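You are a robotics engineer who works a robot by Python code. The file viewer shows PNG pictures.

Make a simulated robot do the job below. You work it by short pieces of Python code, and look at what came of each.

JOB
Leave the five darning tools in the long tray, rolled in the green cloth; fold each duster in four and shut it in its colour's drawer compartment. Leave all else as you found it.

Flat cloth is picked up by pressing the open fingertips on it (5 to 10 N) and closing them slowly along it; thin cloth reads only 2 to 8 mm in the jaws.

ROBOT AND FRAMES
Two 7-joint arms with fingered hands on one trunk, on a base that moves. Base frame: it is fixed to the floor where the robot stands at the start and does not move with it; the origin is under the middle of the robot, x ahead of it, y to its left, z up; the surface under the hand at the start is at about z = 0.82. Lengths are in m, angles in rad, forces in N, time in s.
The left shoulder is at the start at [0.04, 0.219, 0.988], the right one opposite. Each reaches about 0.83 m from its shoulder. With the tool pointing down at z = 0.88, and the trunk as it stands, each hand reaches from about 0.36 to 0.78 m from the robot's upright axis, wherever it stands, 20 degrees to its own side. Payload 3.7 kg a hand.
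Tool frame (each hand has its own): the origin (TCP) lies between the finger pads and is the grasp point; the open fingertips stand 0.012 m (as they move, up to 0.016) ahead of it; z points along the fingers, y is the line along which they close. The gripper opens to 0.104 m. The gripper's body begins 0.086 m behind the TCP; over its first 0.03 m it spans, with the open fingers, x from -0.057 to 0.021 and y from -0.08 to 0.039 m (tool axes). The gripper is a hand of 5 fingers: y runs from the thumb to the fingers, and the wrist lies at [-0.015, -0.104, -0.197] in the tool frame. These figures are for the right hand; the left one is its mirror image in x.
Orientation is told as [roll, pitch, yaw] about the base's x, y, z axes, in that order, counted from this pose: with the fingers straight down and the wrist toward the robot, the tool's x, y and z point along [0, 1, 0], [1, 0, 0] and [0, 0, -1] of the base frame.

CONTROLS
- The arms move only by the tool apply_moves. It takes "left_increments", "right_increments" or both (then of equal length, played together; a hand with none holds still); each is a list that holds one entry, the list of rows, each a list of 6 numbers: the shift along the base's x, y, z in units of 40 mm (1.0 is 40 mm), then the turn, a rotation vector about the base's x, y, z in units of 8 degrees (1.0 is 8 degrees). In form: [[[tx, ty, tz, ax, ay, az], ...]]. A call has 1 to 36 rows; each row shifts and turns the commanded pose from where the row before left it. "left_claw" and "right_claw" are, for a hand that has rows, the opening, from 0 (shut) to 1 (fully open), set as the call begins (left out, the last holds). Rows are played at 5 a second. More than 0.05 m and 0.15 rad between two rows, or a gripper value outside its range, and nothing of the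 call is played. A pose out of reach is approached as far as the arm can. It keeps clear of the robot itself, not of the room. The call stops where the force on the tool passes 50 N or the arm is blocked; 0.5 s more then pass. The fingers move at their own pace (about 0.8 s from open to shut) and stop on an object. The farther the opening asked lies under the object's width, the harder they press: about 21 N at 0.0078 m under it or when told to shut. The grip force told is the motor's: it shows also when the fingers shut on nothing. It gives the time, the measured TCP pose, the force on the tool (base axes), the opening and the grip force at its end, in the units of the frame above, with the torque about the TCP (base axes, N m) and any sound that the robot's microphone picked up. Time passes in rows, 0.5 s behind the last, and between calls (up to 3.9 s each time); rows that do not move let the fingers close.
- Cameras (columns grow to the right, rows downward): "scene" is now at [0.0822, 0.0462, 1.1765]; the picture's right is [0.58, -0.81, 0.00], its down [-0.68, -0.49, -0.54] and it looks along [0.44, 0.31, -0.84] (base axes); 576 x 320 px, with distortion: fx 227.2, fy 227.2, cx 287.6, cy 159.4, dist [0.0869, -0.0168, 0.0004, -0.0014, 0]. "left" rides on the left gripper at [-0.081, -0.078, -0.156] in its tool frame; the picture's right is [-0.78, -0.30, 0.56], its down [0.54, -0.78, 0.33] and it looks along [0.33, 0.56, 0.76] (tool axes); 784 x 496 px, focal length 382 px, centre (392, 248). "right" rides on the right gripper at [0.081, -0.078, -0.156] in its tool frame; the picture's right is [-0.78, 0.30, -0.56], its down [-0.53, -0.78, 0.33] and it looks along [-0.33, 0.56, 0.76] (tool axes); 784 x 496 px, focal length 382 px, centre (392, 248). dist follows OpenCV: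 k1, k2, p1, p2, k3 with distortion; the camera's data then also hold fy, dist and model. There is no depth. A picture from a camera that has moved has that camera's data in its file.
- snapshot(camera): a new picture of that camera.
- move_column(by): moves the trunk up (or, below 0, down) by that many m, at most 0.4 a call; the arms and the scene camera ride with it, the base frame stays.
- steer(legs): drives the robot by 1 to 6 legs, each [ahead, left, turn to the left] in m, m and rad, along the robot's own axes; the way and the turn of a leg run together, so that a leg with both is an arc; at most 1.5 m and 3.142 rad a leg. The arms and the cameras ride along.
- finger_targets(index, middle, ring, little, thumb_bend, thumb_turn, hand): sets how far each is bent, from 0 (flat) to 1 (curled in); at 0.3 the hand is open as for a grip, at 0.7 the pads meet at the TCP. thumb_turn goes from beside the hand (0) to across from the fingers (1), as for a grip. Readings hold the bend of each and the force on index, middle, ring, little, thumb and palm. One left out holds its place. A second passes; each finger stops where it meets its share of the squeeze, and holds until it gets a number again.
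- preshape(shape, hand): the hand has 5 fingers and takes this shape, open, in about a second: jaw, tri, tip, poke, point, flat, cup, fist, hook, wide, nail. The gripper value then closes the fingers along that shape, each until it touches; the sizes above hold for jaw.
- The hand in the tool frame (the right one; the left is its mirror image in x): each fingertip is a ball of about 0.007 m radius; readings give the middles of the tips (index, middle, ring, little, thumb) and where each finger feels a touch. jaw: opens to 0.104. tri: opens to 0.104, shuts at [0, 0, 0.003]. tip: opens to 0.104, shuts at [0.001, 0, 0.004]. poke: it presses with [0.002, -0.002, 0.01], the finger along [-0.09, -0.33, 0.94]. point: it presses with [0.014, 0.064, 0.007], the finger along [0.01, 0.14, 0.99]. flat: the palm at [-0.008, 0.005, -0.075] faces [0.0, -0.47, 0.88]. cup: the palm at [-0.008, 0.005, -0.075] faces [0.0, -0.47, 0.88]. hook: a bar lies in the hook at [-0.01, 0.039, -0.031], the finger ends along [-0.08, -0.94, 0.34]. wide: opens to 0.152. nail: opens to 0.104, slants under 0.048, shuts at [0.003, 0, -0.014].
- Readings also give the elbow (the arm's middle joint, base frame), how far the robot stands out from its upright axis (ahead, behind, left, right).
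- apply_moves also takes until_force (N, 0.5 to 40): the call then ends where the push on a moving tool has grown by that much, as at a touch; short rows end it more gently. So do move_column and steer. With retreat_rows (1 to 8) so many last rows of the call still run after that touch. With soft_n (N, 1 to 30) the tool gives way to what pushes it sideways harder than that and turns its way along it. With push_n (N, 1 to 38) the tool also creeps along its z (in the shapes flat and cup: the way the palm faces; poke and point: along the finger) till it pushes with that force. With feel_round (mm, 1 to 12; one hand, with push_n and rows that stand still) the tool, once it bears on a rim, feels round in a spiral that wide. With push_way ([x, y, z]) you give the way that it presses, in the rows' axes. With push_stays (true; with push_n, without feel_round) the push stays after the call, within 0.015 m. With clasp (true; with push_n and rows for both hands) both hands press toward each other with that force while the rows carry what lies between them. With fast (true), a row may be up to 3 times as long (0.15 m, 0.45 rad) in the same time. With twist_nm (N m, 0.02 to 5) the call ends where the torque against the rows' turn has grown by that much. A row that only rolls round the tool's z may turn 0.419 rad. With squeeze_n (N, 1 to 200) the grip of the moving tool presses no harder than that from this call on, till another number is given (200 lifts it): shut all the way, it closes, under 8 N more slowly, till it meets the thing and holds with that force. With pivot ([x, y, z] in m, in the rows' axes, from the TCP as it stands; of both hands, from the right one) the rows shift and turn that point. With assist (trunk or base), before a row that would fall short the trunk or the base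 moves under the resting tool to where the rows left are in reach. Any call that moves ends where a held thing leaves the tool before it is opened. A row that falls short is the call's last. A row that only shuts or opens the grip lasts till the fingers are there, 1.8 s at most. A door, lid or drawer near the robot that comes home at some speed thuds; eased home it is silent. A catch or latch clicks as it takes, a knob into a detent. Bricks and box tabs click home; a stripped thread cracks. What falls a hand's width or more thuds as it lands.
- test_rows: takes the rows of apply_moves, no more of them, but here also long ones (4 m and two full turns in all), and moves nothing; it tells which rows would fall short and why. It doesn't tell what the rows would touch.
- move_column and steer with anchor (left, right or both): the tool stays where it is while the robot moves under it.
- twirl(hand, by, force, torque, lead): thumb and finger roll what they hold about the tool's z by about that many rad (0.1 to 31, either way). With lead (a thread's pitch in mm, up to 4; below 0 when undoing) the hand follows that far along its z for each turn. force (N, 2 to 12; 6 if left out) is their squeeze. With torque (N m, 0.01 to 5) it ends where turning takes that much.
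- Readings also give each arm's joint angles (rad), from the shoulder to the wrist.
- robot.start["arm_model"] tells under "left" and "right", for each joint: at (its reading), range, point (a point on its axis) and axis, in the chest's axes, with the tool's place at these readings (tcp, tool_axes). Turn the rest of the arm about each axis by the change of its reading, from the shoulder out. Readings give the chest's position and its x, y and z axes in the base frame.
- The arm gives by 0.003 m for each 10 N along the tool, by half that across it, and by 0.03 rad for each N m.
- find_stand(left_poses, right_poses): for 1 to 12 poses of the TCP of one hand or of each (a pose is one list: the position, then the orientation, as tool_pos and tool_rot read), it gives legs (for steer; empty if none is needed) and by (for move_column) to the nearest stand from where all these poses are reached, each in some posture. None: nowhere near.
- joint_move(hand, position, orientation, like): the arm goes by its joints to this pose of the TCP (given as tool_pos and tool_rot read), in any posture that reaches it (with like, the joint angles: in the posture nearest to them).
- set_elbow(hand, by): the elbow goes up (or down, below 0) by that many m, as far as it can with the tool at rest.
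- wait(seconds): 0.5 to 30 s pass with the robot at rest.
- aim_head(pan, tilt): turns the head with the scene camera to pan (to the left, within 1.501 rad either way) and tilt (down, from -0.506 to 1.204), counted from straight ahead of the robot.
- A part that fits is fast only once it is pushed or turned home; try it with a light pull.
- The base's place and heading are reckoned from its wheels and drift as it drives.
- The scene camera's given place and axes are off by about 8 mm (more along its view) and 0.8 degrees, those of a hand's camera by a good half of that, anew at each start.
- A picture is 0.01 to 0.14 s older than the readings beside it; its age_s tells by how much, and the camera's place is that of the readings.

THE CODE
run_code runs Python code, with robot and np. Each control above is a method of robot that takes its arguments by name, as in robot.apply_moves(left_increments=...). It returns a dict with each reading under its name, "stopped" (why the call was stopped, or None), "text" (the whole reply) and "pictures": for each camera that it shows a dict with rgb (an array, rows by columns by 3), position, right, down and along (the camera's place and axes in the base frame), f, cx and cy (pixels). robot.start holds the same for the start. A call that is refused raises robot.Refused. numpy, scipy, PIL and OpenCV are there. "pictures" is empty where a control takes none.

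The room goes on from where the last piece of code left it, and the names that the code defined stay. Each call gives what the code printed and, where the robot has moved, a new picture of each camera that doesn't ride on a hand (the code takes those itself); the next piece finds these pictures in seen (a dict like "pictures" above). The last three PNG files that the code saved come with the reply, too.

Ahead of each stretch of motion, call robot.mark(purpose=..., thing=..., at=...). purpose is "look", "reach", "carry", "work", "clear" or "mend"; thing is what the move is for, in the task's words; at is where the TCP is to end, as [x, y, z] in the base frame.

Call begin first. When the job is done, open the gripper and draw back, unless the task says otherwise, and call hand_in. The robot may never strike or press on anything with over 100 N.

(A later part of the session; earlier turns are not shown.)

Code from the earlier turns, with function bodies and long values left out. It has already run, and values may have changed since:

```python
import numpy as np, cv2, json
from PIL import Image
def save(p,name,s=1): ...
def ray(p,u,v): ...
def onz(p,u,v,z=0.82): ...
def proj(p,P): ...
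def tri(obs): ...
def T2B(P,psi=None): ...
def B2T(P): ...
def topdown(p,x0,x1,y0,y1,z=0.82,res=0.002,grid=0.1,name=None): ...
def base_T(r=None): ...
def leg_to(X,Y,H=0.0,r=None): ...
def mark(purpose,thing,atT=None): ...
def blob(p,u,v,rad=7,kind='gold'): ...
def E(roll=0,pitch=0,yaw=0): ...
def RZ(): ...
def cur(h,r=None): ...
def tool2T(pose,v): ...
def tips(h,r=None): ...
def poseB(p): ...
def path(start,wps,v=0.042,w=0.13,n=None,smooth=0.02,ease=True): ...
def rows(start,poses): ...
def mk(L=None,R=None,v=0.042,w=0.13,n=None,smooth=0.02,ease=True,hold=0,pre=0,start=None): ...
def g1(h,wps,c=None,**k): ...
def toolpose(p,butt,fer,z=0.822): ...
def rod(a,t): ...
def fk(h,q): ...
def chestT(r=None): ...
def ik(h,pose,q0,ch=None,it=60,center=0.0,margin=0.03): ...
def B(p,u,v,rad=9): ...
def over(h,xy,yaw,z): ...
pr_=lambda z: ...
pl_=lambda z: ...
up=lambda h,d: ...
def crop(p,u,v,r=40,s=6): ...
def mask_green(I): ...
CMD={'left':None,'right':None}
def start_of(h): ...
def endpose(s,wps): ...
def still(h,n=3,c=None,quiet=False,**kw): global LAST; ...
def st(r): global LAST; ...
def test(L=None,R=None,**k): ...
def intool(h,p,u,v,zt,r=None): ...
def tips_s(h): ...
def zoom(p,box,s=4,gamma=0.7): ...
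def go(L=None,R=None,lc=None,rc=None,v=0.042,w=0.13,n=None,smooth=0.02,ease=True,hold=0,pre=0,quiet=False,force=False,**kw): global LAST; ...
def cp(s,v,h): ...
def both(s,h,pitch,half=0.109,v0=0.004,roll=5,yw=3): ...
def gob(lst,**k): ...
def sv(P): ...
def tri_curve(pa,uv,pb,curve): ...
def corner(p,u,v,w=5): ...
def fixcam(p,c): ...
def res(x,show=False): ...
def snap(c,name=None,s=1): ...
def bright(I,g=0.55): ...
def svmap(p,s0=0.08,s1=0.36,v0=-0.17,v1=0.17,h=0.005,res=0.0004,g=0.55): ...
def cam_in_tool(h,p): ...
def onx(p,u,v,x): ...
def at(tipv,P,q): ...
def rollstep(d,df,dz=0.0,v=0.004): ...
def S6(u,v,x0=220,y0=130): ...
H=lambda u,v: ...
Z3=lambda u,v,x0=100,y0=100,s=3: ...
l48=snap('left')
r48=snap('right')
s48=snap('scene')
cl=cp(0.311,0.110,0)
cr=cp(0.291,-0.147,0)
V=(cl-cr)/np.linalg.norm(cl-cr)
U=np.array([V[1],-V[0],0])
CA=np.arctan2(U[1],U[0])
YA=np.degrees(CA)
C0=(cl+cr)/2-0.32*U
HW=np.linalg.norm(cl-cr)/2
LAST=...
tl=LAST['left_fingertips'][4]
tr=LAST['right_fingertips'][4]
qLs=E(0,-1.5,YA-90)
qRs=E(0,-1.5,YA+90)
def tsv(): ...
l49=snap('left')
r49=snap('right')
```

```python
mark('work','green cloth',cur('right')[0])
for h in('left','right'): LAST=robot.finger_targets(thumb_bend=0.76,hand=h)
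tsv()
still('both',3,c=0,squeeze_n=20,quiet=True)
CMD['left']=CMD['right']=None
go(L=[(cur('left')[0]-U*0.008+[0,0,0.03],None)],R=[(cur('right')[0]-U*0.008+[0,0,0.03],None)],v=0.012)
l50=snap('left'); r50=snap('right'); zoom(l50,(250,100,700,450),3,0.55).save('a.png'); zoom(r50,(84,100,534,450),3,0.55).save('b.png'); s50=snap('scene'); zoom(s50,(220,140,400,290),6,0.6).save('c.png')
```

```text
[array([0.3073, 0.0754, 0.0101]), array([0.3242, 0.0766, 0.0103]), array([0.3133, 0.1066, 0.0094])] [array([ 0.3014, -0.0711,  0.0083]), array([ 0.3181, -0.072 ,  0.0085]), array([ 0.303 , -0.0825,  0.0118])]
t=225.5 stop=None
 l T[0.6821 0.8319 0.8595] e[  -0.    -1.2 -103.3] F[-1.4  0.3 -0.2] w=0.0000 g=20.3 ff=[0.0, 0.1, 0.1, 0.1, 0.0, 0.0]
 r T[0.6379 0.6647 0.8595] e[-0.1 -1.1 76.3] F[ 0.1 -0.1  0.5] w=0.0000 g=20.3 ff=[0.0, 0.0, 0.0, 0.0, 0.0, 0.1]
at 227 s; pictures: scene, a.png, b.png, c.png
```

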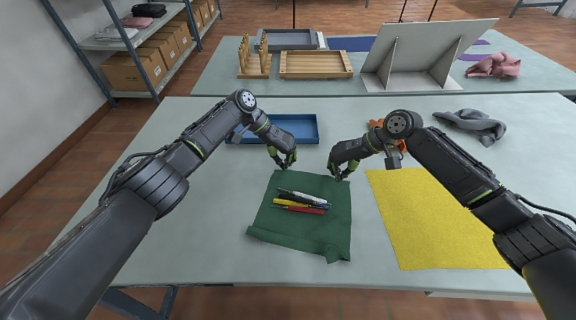

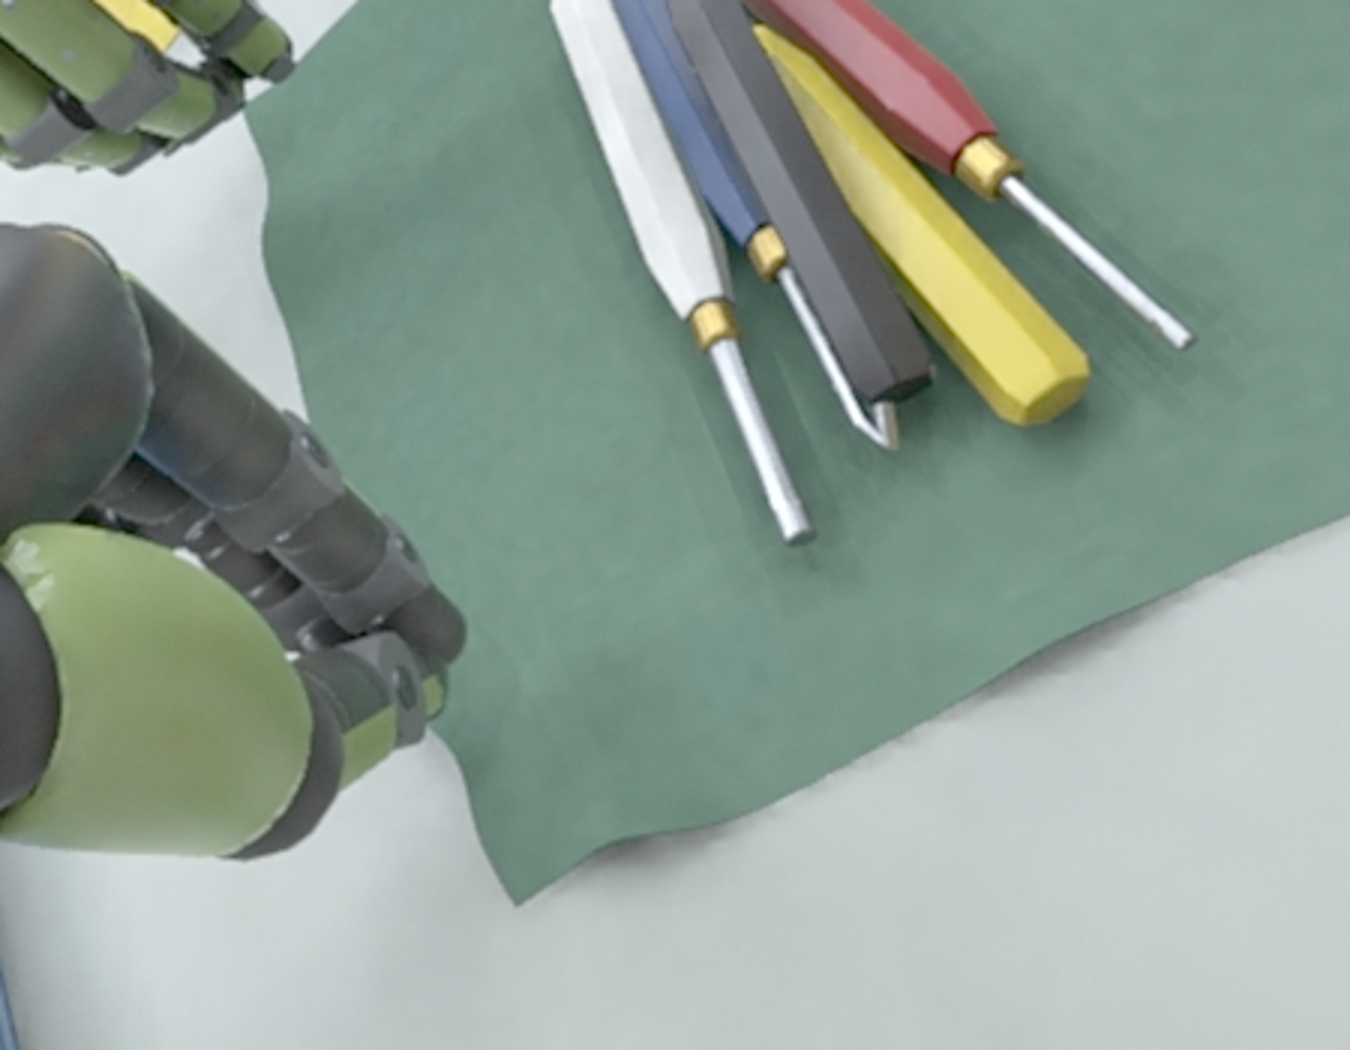

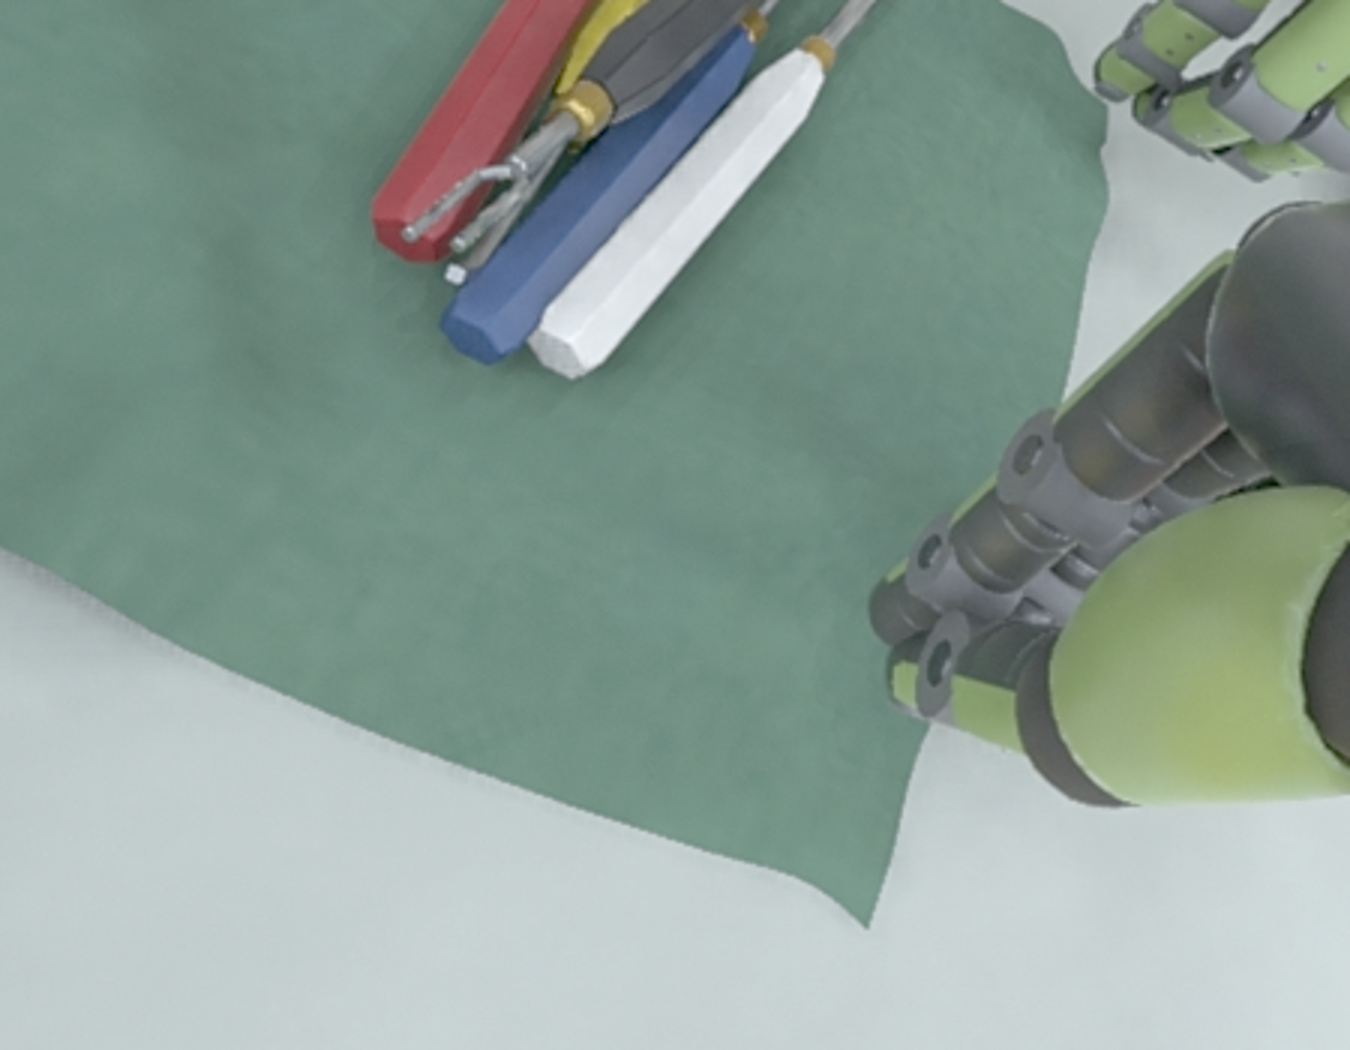

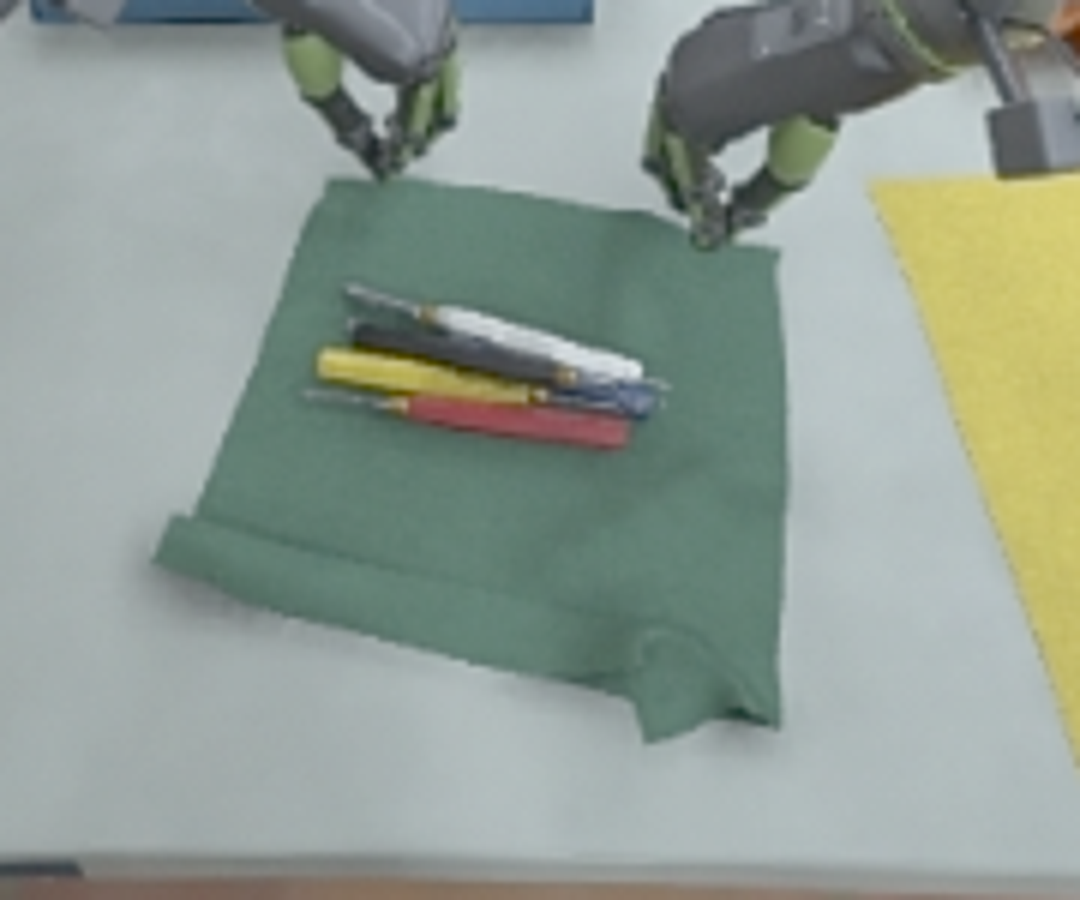

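```python
cL=sv(B2T(onz(l50,*Z3(517,905,250,100),0.8215))); cR=sv(B2T(onz(r50,*Z3(868,928,84,100),0.8215))); print(cL,cR)
qLs=E(0,-4.5,YA-90); qRs=E(0,-4.5,YA+90); th=[0,-0.0245,0.003]
mark('mend','green cloth',at(th,cp(cR[0]-0.011,cR[1]+0.007,0.011),qRs)[0])
go(L=[at(th,cp(cL[0]-0.011,cL[1]-0.007,0.03),qLs),at(th,cp(cL[0]-0.011,cL[1]-0.007,0.0115),qLs)],R=[at(th,cp(cR[0]-0.011,cR[1]+0.007,0.03),qRs),at(th,cp(cR[0]-0.011,cR[1]+0.007,0.0115),qRs)],v=0.012,lc=0.33,rc=0.33,quiet=True)
still('both',4,push_n=7); tsv(); print(B2T(LAST['left_ft_torque']),B2T(LAST['right_ft_torque']))
still('both',4,c=0.13,push_n=7,squeeze_n=7.5); tsv(); print(B2T(LAST['left_ft_torque']),B2T(LAST['right_ft_torque']))
l51=snap('left'); r51=snap('right'); zoom(l51,(300,200,560,420),4,0.55).save('a.png'); zoom(r51,(224,200,484,420),4,0.55).save('b.png')
```

```text
[0.3172 0.1208 0.0015] [ 0.3216 -0.1226  0.0015]
t=229.7 stop=None
 l T[0.6845 0.8335 0.8348] e[   0.3   -4.6 -103.5] F[0.2 0.8 6.1] w=0.0338 g=0.0 ff=[0.0, 0.1, 0.1, 0.0, 0.0, 0.0]
 r T[0.6494 0.6548 0.8347] e[-0.2 -3.9 76.7] F[-0.  -0.4  6.2] w=0.0338 g=0.0 ff=[0.1, 0.1, 0.0, 0.0, 0.0, 0.0]
[array([0.2978, 0.0654, 0.0123]), array([0.3148, 0.0661, 0.0138]), array([0.3037, 0.1143, 0.009 ])] [array([ 0.3047, -0.0682,  0.0127]), array([ 0.3221, -0.0685,  0.0127]), array([ 0.3109, -0.1169,  0.0096])]
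[ 0.2203 -0.0213 -0.02  ] [-0.196   0.0761  0.    ]
t=231.6 stop=None
 l T[0.6843 0.8325 0.8309] e[   0.3   -4.9 -103.6] F[-0.1 -0.   4.8] w=0.0098 g=1.5 ff=[0.1, 0.0, 0.1, 0.0, 1.1, 0.0]
 r T[0.6499 0.6561 0.8327] e[-0.3 -4.2 76.6] F[-0.2 -0.4  6.1] w=0.0140 g=0.0 ff=[0.0, 0.0, 0.0, 0.1, 0.2, 0.1]
[array([0.2989, 0.0782, 0.0072]), array([0.3142, 0.0771, 0.0087]), array([0.3027, 0.0958, 0.0092])] [array([ 0.3053, -0.0769,  0.0093]), array([ 0.3223, -0.0763,  0.0097]), array([ 0.3122, -0.1038,  0.0089])]
[ 0.0071  0.0406 -0.01  ] [-0.1086  0.0264 -0.02  ]
at 232 s; pictures: scene, a.png, b.png
```

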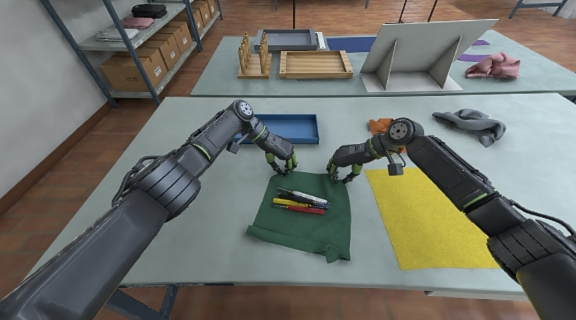

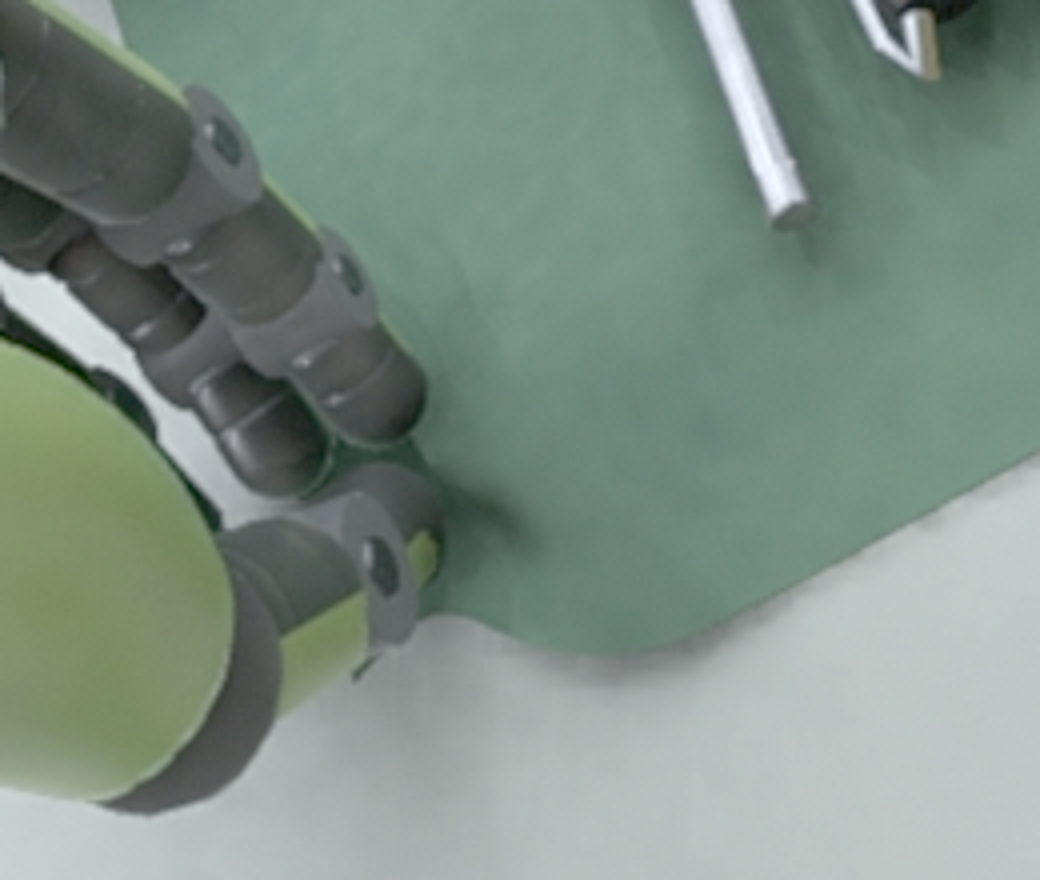

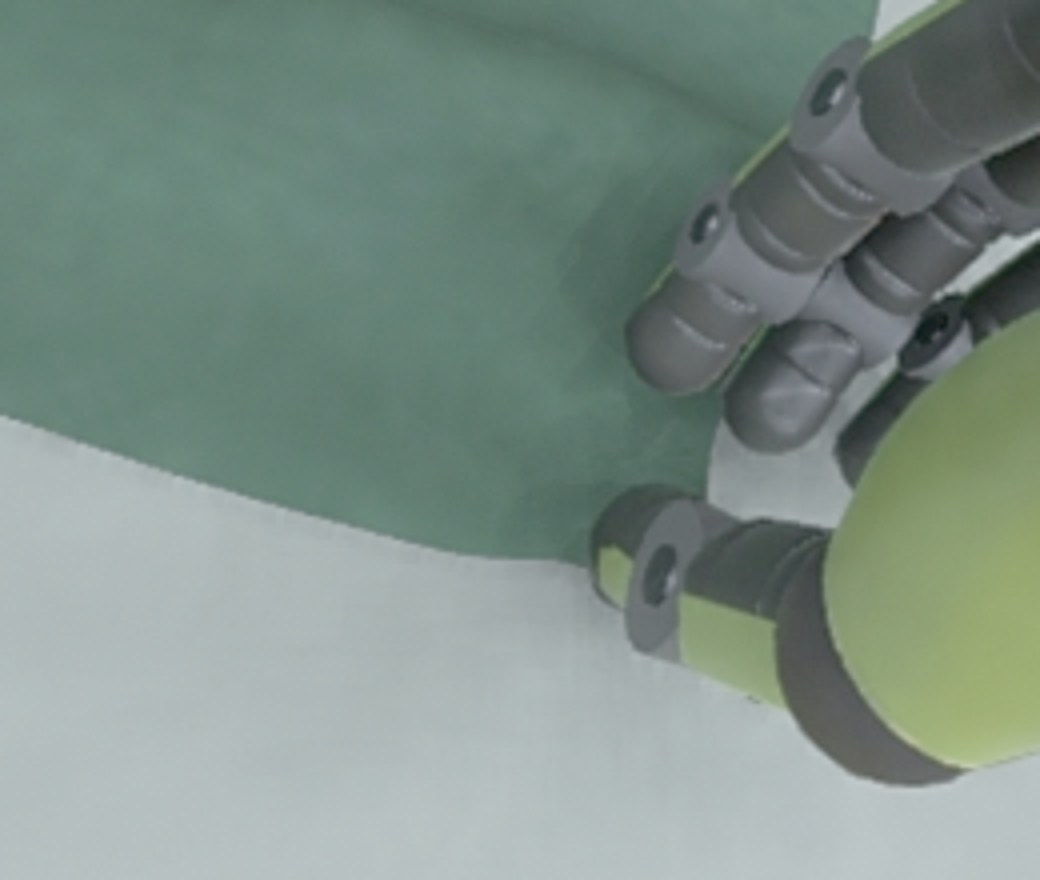

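```python
still('left',3,c=0,push_n=4,squeeze_n=20,quiet=True)
p,q=cur('right'); CMD['right']=None
go(R=[(p+[0,0,0.012],None)],v=0.012,ease=False,quiet=True)
still('right',1,c=0.42,quiet=True)
r52=snap('right'); zoom(r52,(224,160,524,460),3,0.55).save('b.png'); svmap(r52,s0=0.2,s1=0.36,v0=-0.17,v1=0.03,h=0.0015,res=0.00025).save('a.png'); st(LAST)
```

```text
!! right off target by [ 0.0019 -0.0021 -0.0109]
t=233.5 stop=stopped in row 1 (left hand): the held thing left the tool; the commanded pose is now the measured one
 l T[0.6842 0.8335 0.8335] e[   0.2   -4.9 -103.6] F[-0.6 -0.4  4.8] w=0.0000 g=16.9 ff=[0.1, 0.0, 0.1, 0.0, 0.0, 0.0]
 r T[0.6499 0.6539 0.8344] e[-0.3 -4.2 76.6] F[ 0.1 -0.   1.1] w=0.0146 g=0.2 ff=[0.0, 0.0, 0.0, 0.0, 0.1, 0.0]
 stopped in row 1 (left hand): the held thing left the tool; the commanded pose is now the measured one
t=234.7 stop=None
 l T[0.6867 0.8336 0.8322] e[   0.3   -4.9 -103.5] F[-0.1 -0.4  3.6] w=0.0000 g=19.7 ff=[0.0, 0.0, 0.0, 0.0, 0.1, 0.0]
 r T[0.6503 0.6553 0.8349] e[-0.2 -4.2 76.6] F[0.1 0.5 1.8] w=0.0473 g=0.1 ff=[0.0, 0.0, 0.0, 0.0, 0.0, 0.1]
at 235 s; pictures: scene, b.png, a.png
```

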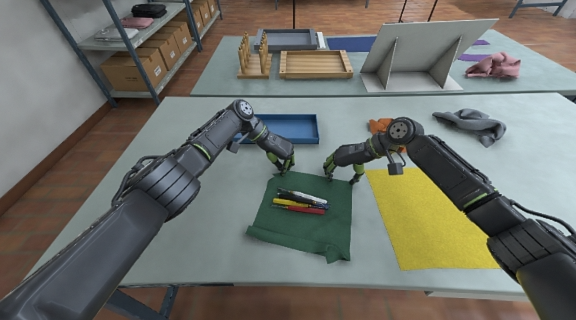

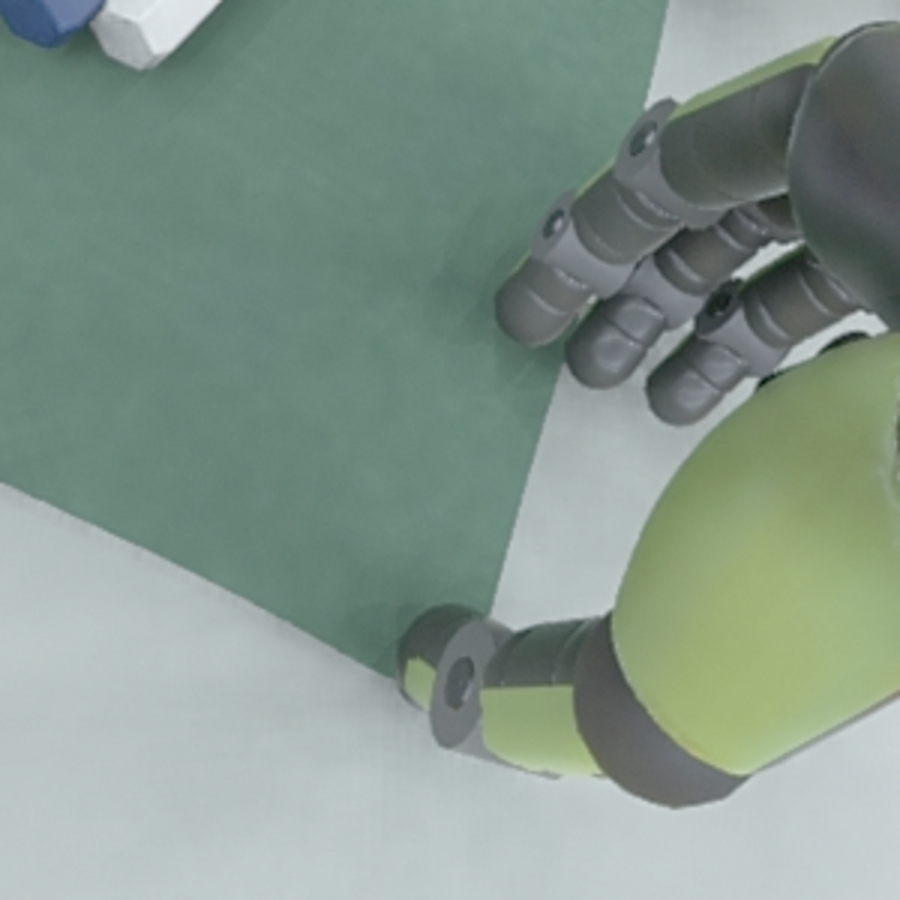

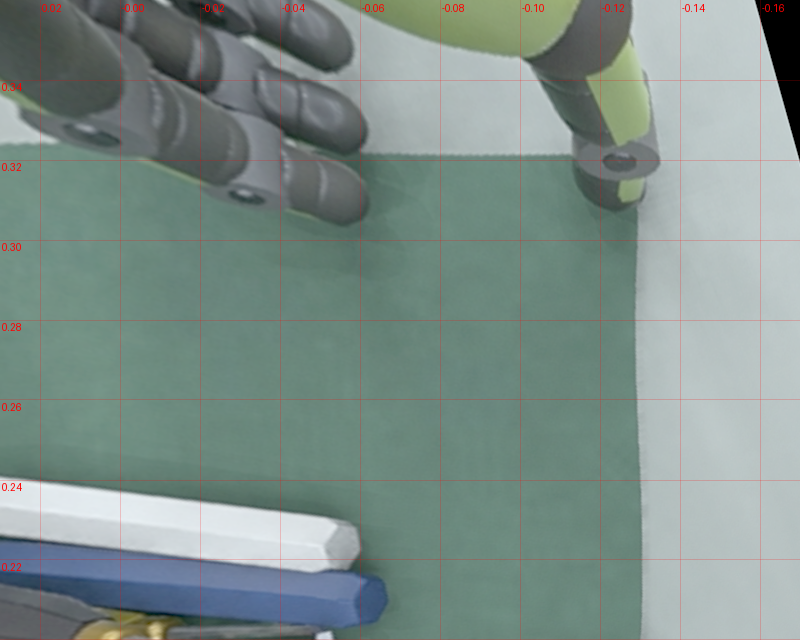

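```python
CMD['right']=None; qRs=E(0,-1.3,YA+90); tr=LAST['right_fingertips'][4]
go(R=[at(tr,cp(0.308,-0.121,0.0125),qRs)],v=0.005,quiet=True)
still('right',6,push_n=8); tsv(); print(B2T(LAST['right_ft_torque']))
still('right',4,c=0.16,push_n=8,squeeze_n=7.5); tsv(); print(B2T(LAST['right_ft_torque']))
l53=snap('left'); r53=snap('right'); zoom(l53,(300,200,560,420),4,0.55).save('a.png'); zoom(r53,(224,200,484,420),4,0.55).save('b.png')
```

```text
t=238.1 stop=None
 l T[0.6863 0.8339 0.8322] e[   0.3   -4.9 -103.5] F[ 0.1 -0.1  3.2] w=0.0000 g=20.2 ff=[0.0, 0.1, 0.0, 0.0, 0.0, 0.1]
 r T[0.6482 0.6621 0.8329] e[-0.4 -1.  76.6] F[-0.4 -0.5  6.5] w=0.0441 g=0.0 ff=[0.1, 0.0, 0.1, 0.1, 0.1, 0.0]
[array([0.299 , 0.0899, 0.0086]), array([0.3186, 0.0897, 0.0086]), array([0.3071, 0.0862, 0.0116])] [array([ 0.3023, -0.0571,  0.0093]), array([ 0.3194, -0.0563,  0.0096]), array([ 0.3081, -0.1153,  0.0086])]
[-0.2965  0.1208  0.01  ]
t=239.8 stop=None
 l T[0.6863 0.8339 0.8322] e[   0.3   -4.9 -103.5] F[-0.4 -0.1  3.3] w=0.0000 g=20.1 ff=[0.0, 0.0, 0.0, 0.0, 0.0, 0.0]
 r T[0.6469 0.6619 0.8307] e[-0.4 -1.4 76.7] F[-0.2 -0.3  5.8] w=0.0123 g=1.9 ff=[0.0, 0.0, 0.0, 0.0, 0.0, 0.0]
[array([0.299 , 0.0899, 0.0086]), array([0.3186, 0.0897, 0.0086]), array([0.3071, 0.0862, 0.0116])] [array([ 0.301 , -0.0787,  0.0077]), array([ 0.3174, -0.0743,  0.0078]), array([ 0.3076, -0.0984,  0.009 ])]
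[0.003  0.0315 0.    ]
at 240 s; pictures: scene, a.png, b.png
```

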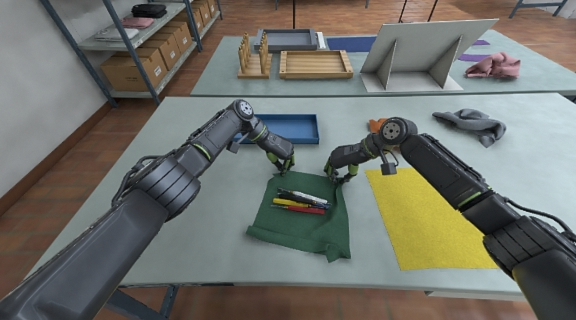

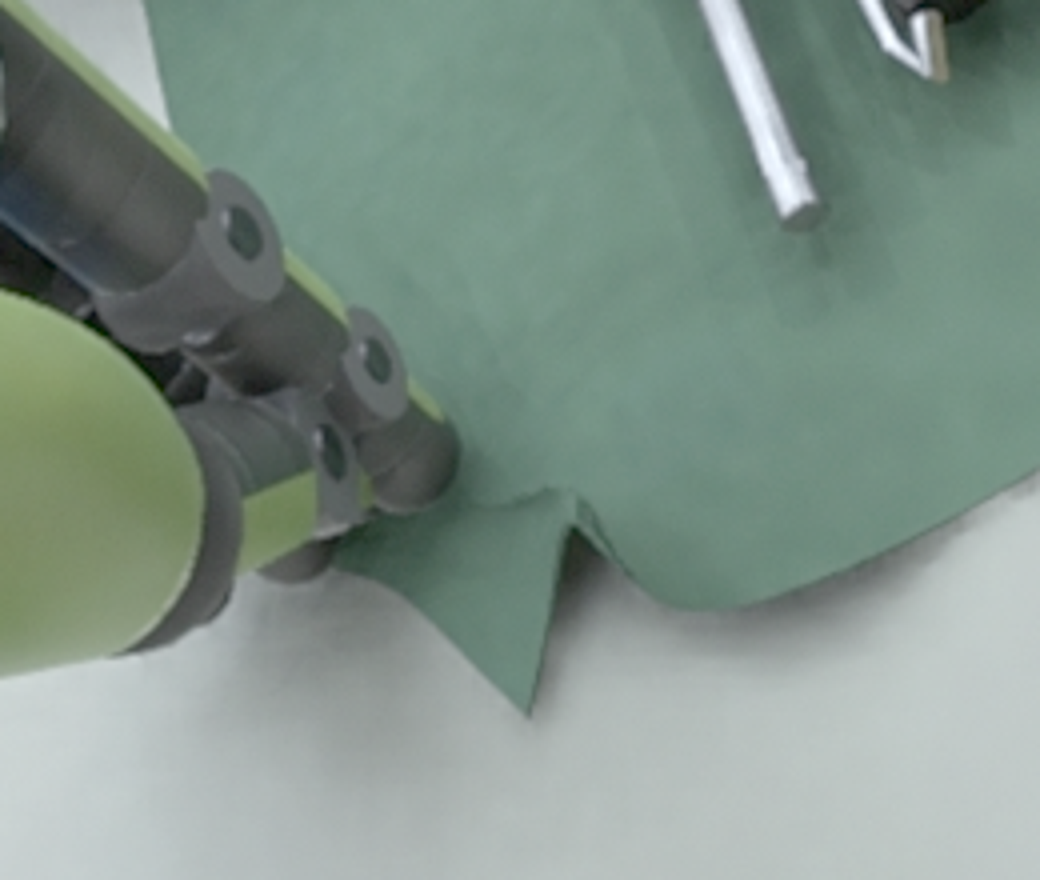

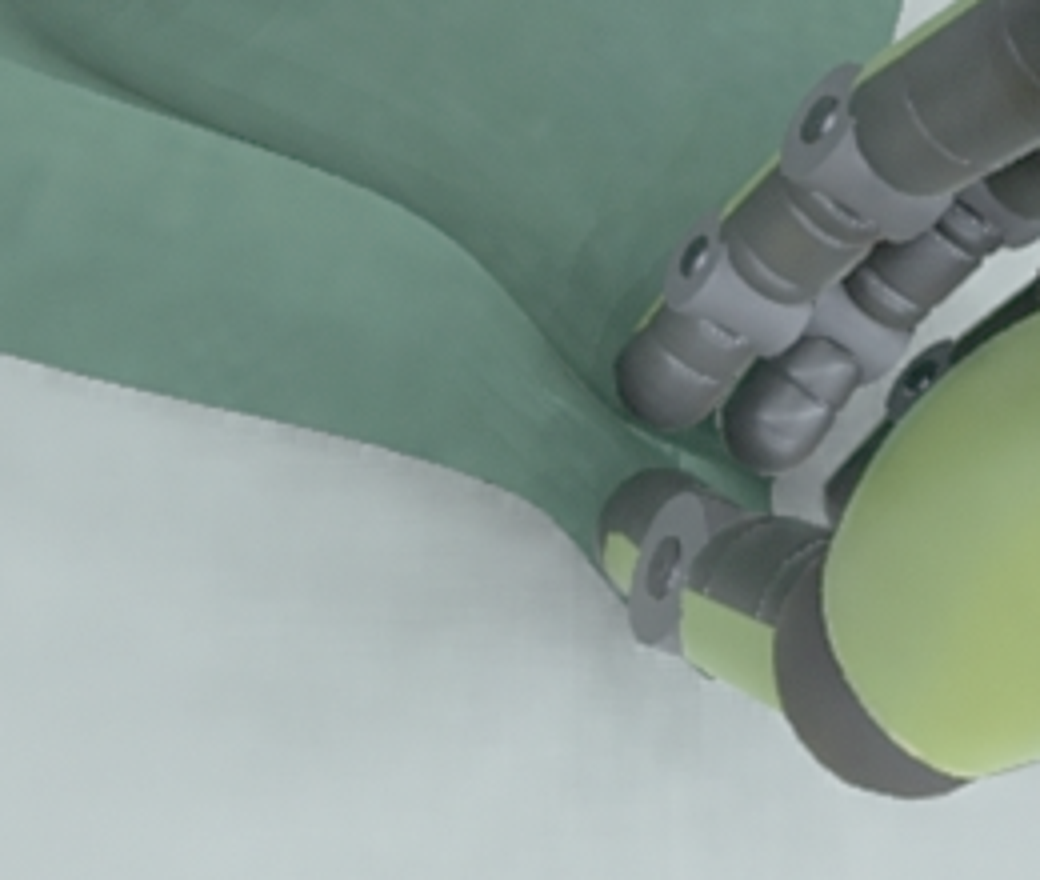

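```python
still('right',4,c=0,push_n=5,squeeze_n=7.8); tsv()
cL=sv(B2T(onz(l53,*Z3(528,715,300,200,4),0.8215))); print(cL)
p,q=cur('left'); CMD['left']=None
qLs=E(0,-1.3,YA-90); th=[0.001,-0.030,0.003]
go(L=[(p+[0,0,0.012],None)],v=0.012,lc=0.42,ease=False,quiet=True,hold=1)
l54=snap('left'); svmap(l54,s0=0.2,s1=0.36,v0=-0.03,v1=0.17,h=0.0015,res=0.00025).save('a.png'); r54=snap('right'); zoom(r54,(224,200,484,420),4,0.55).save('b.png')
```

```text
t=241.1 stop=None
 l T[0.6863 0.8337 0.8322] e[   0.3   -4.9 -103.5] F[-0.5 -0.6  3.2] w=0.0000 g=20.1 ff=[0.1, 0.1, 0.0, 0.0, 0.1, 0.0]
 r T[0.6469 0.6621 0.8309] e[-0.3 -1.4 76.7] F[-0.   1.3  6. ] w=0.0049 g=8.1 ff=[0.0, 0.0, 0.0, 0.0, 0.0, 0.0]
[array([0.2991, 0.0896, 0.0086]), array([0.3187, 0.0895, 0.0086]), array([0.3071, 0.086 , 0.0116])] [array([ 0.3011, -0.0788,  0.0071]), array([ 0.3184, -0.08  ,  0.0078]), array([ 0.3069, -0.0941,  0.0087])]
[0.297  0.1234 0.0015]
at 242 s; pictures: scene, a.png, b.png
```

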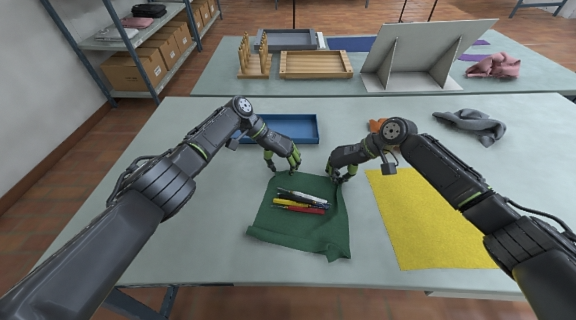

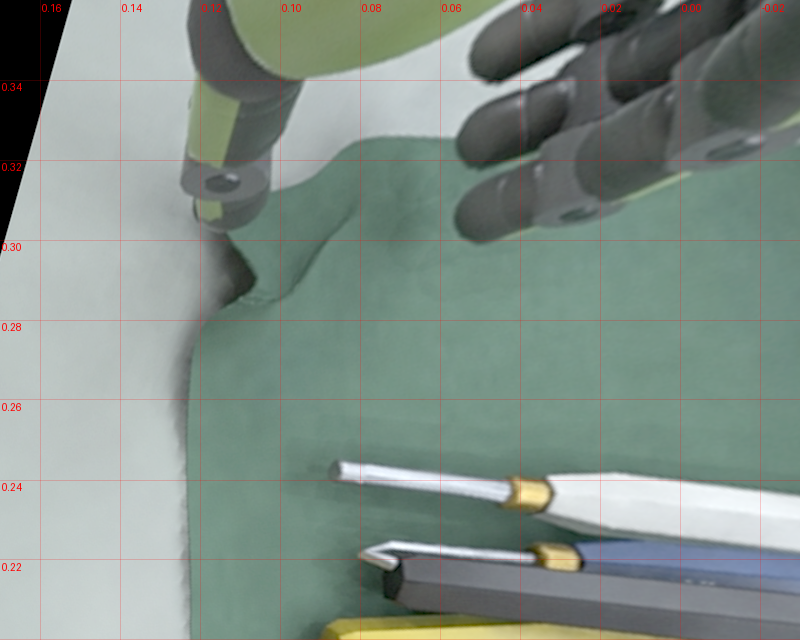

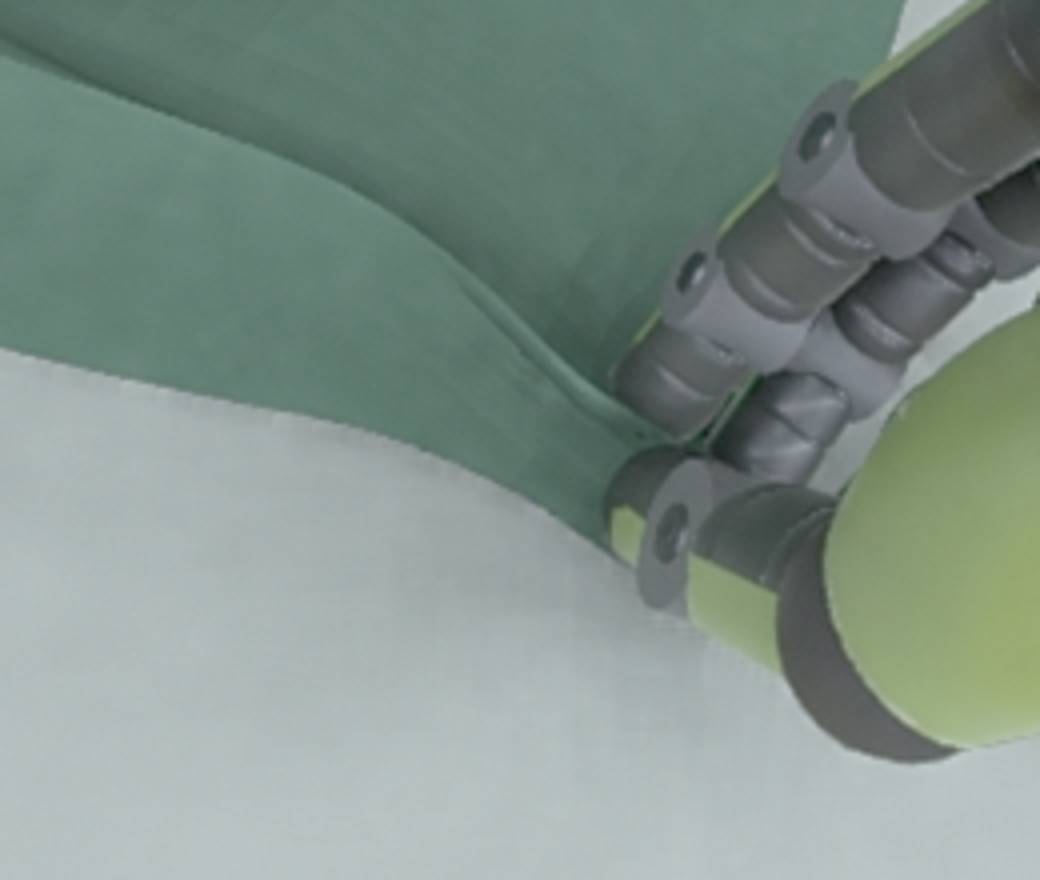

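```python
tl=LAST['left_fingertips'][4]; qLs=E(0,-1.3,YA-93)
go(L=[at(tl,cp(0.304,0.116,0.0125),qLs)],v=0.006,quiet=True)
still('left',6,push_n=8,quiet=True); tsv(); print(B2T(LAST['left_ft_torque']))
still('left',8,c=0,push_n=8,squeeze_n=7.8); tsv()
l55=snap('left'); zoom(l55,(300,200,560,420),4,0.55).save('a.png')
```

```text
[array([0.2936, 0.0591, 0.0084]), array([0.3104, 0.0578, 0.0089]), array([0.3025, 0.118 , 0.0084])] [array([ 0.3007, -0.079 ,  0.0075]), array([ 0.3179, -0.0813,  0.009 ]), array([ 0.307 , -0.0942,  0.0086])]
[ 0.2112 -0.0172  0.02  ]
t=246.8 stop=None
 l T[0.6824 0.8292 0.8323] e[  -0.1   -1.4 -106.7] F[-0.1  0.1  7.9] w=0.0129 g=7.7 ff=[0.0, 0.0, 0.1, 0.0, 4.7, 0.0]
 r T[0.6465 0.662  0.831 ] e[-0.2 -1.5 76.7] F[-0.2  1.3  5.5] w=0.0039 g=7.8 ff=[0.0, 0.1, 0.0, 0.0, 0.1, 0.1]
[array([0.296 , 0.077 , 0.0091]), array([0.314 , 0.0823, 0.0084]), array([0.3043, 0.112 , 0.0086])] [array([ 0.3009, -0.0791,  0.0075]), array([ 0.3178, -0.0814,  0.009 ]), array([ 0.3054, -0.0943,  0.0086])]
at 247 s; pictures: scene, a.png
```

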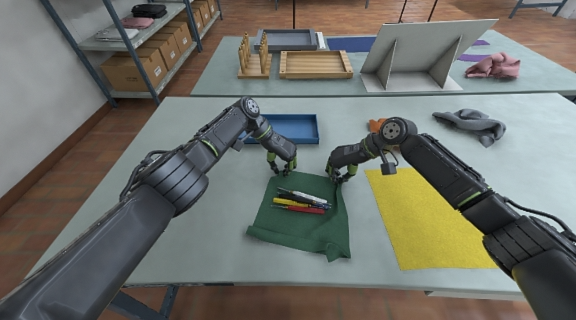

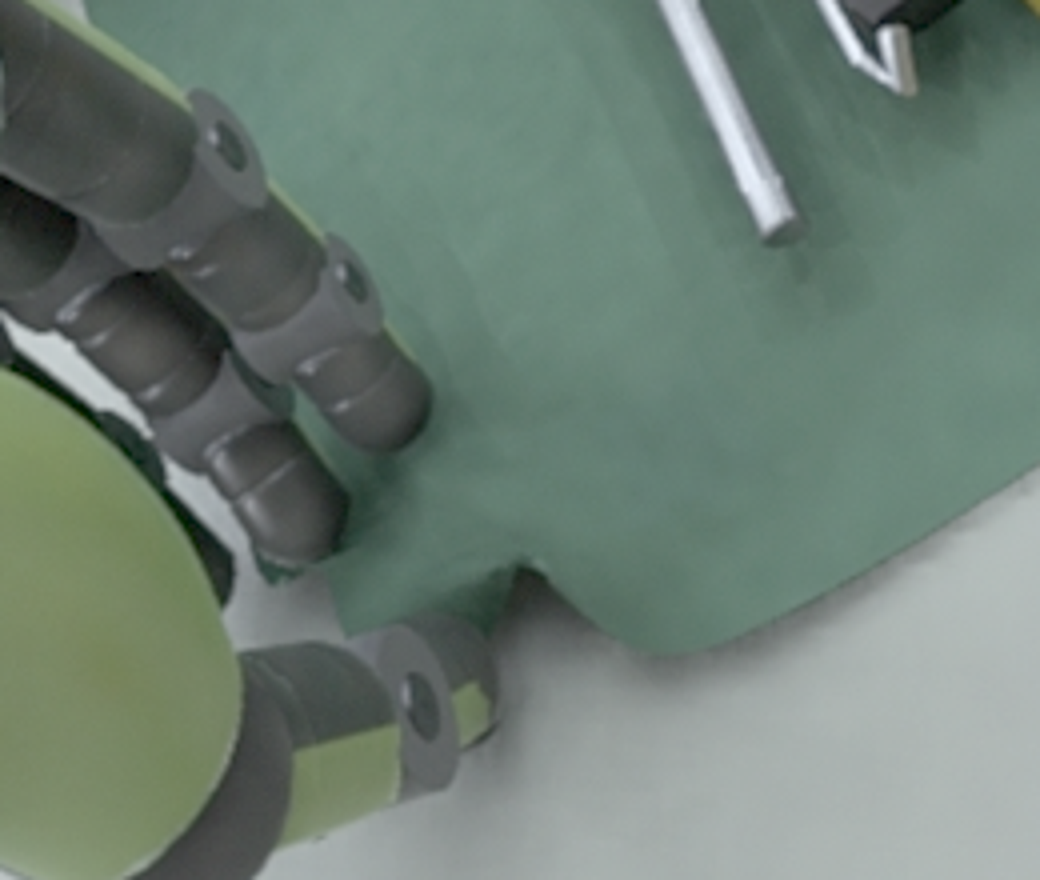

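```python
still('left',7,c=0,push_n=2.5,squeeze_n=10); tsv()
l56=snap('left'); zoom(l56,(300,200,560,420),4,0.55).save('a.png')
```

```text
t=248.8 stop=None
 l T[0.6816 0.8314 0.8313] e[  -0.1   -1.4 -106.7] F[-0.5 -2.3  3.1] w=0.0001 g=9.6 ff=[0.0, 0.0, 0.0, 0.0, 0.1, 0.0]
 r T[0.6466 0.662  0.831 ] e[-0.2 -1.5 76.7] F[-0.1  1.3  5.5] w=0.0039 g=8.0 ff=[0.0, 0.0, 0.1, 0.0, 0.0, 0.0]
[array([0.2952, 0.0869, 0.0084]), array([0.3119, 0.0882, 0.0088]), array([0.3029, 0.0945, 0.0093])] [array([ 0.3011, -0.0791,  0.0075]), array([ 0.318 , -0.0814,  0.009 ]), array([ 0.3055, -0.0942,  0.0086])]
at 249 s; pictures: scene, a.png
```

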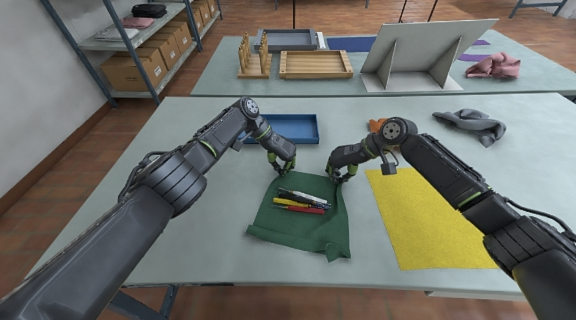

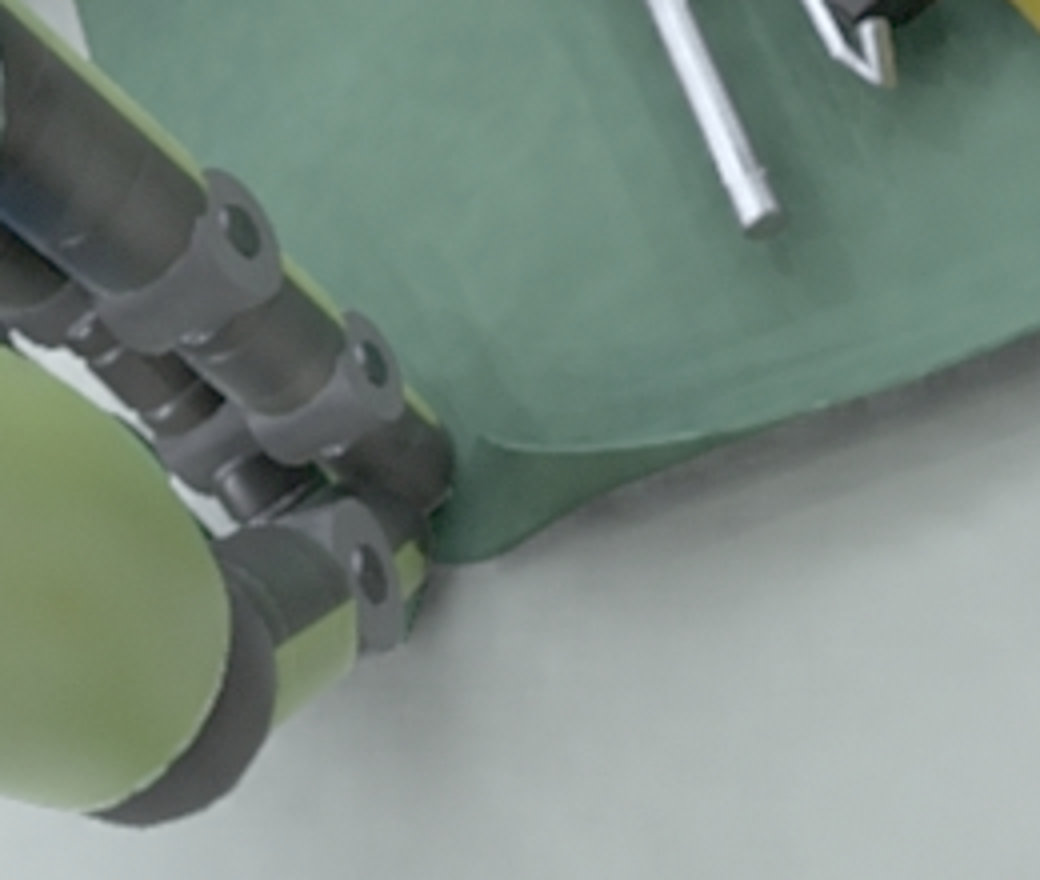

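```python
CMD['left']=CMD['right']=None
go(L=[(cur('left')[0]-U*0.006-V*0.003+[0,0,0.028],None)],R=[(cur('right')[0]-U*0.006+V*0.003+[0,0,0.028],None)],v=0.012)
l57=snap('left'); r57=snap('right'); zoom(l57,(250,100,700,450),3,0.55).save('a.png'); zoom(r57,(84,100,534,450),3,0.55).save('b.png')
```

```text
!! left off target by [ 0.0041  0.0001 -0.0136]
!! right off target by [ 0.0027 -0.001  -0.0138]
t=250.1 stop=stopped in row 5 (left hand): the held thing left the tool; the commanded pose is now the measured one
 l T[0.6792 0.83   0.8457] e[  -0.2   -1.5 -106.6] F[ 0.2 -0.2  0.4] w=0.0001 g=10.1 ff=[0.0, 0.1, 0.1, 0.0, 0.0, 0.1]
 r T[0.6441 0.6653 0.8452] e[-0.1 -1.3 76.7] F[-0.1 -0.3 -0.1] w=0.0021 g=8.0 ff=[0.0, 0.1, 0.0, 0.1, 0.0, 0.0]
 stopped in row 5 (left hand): the held thing left the tool; the commanded pose is now the measured one
at 250 s; pictures: scene, a.png, b.png
```

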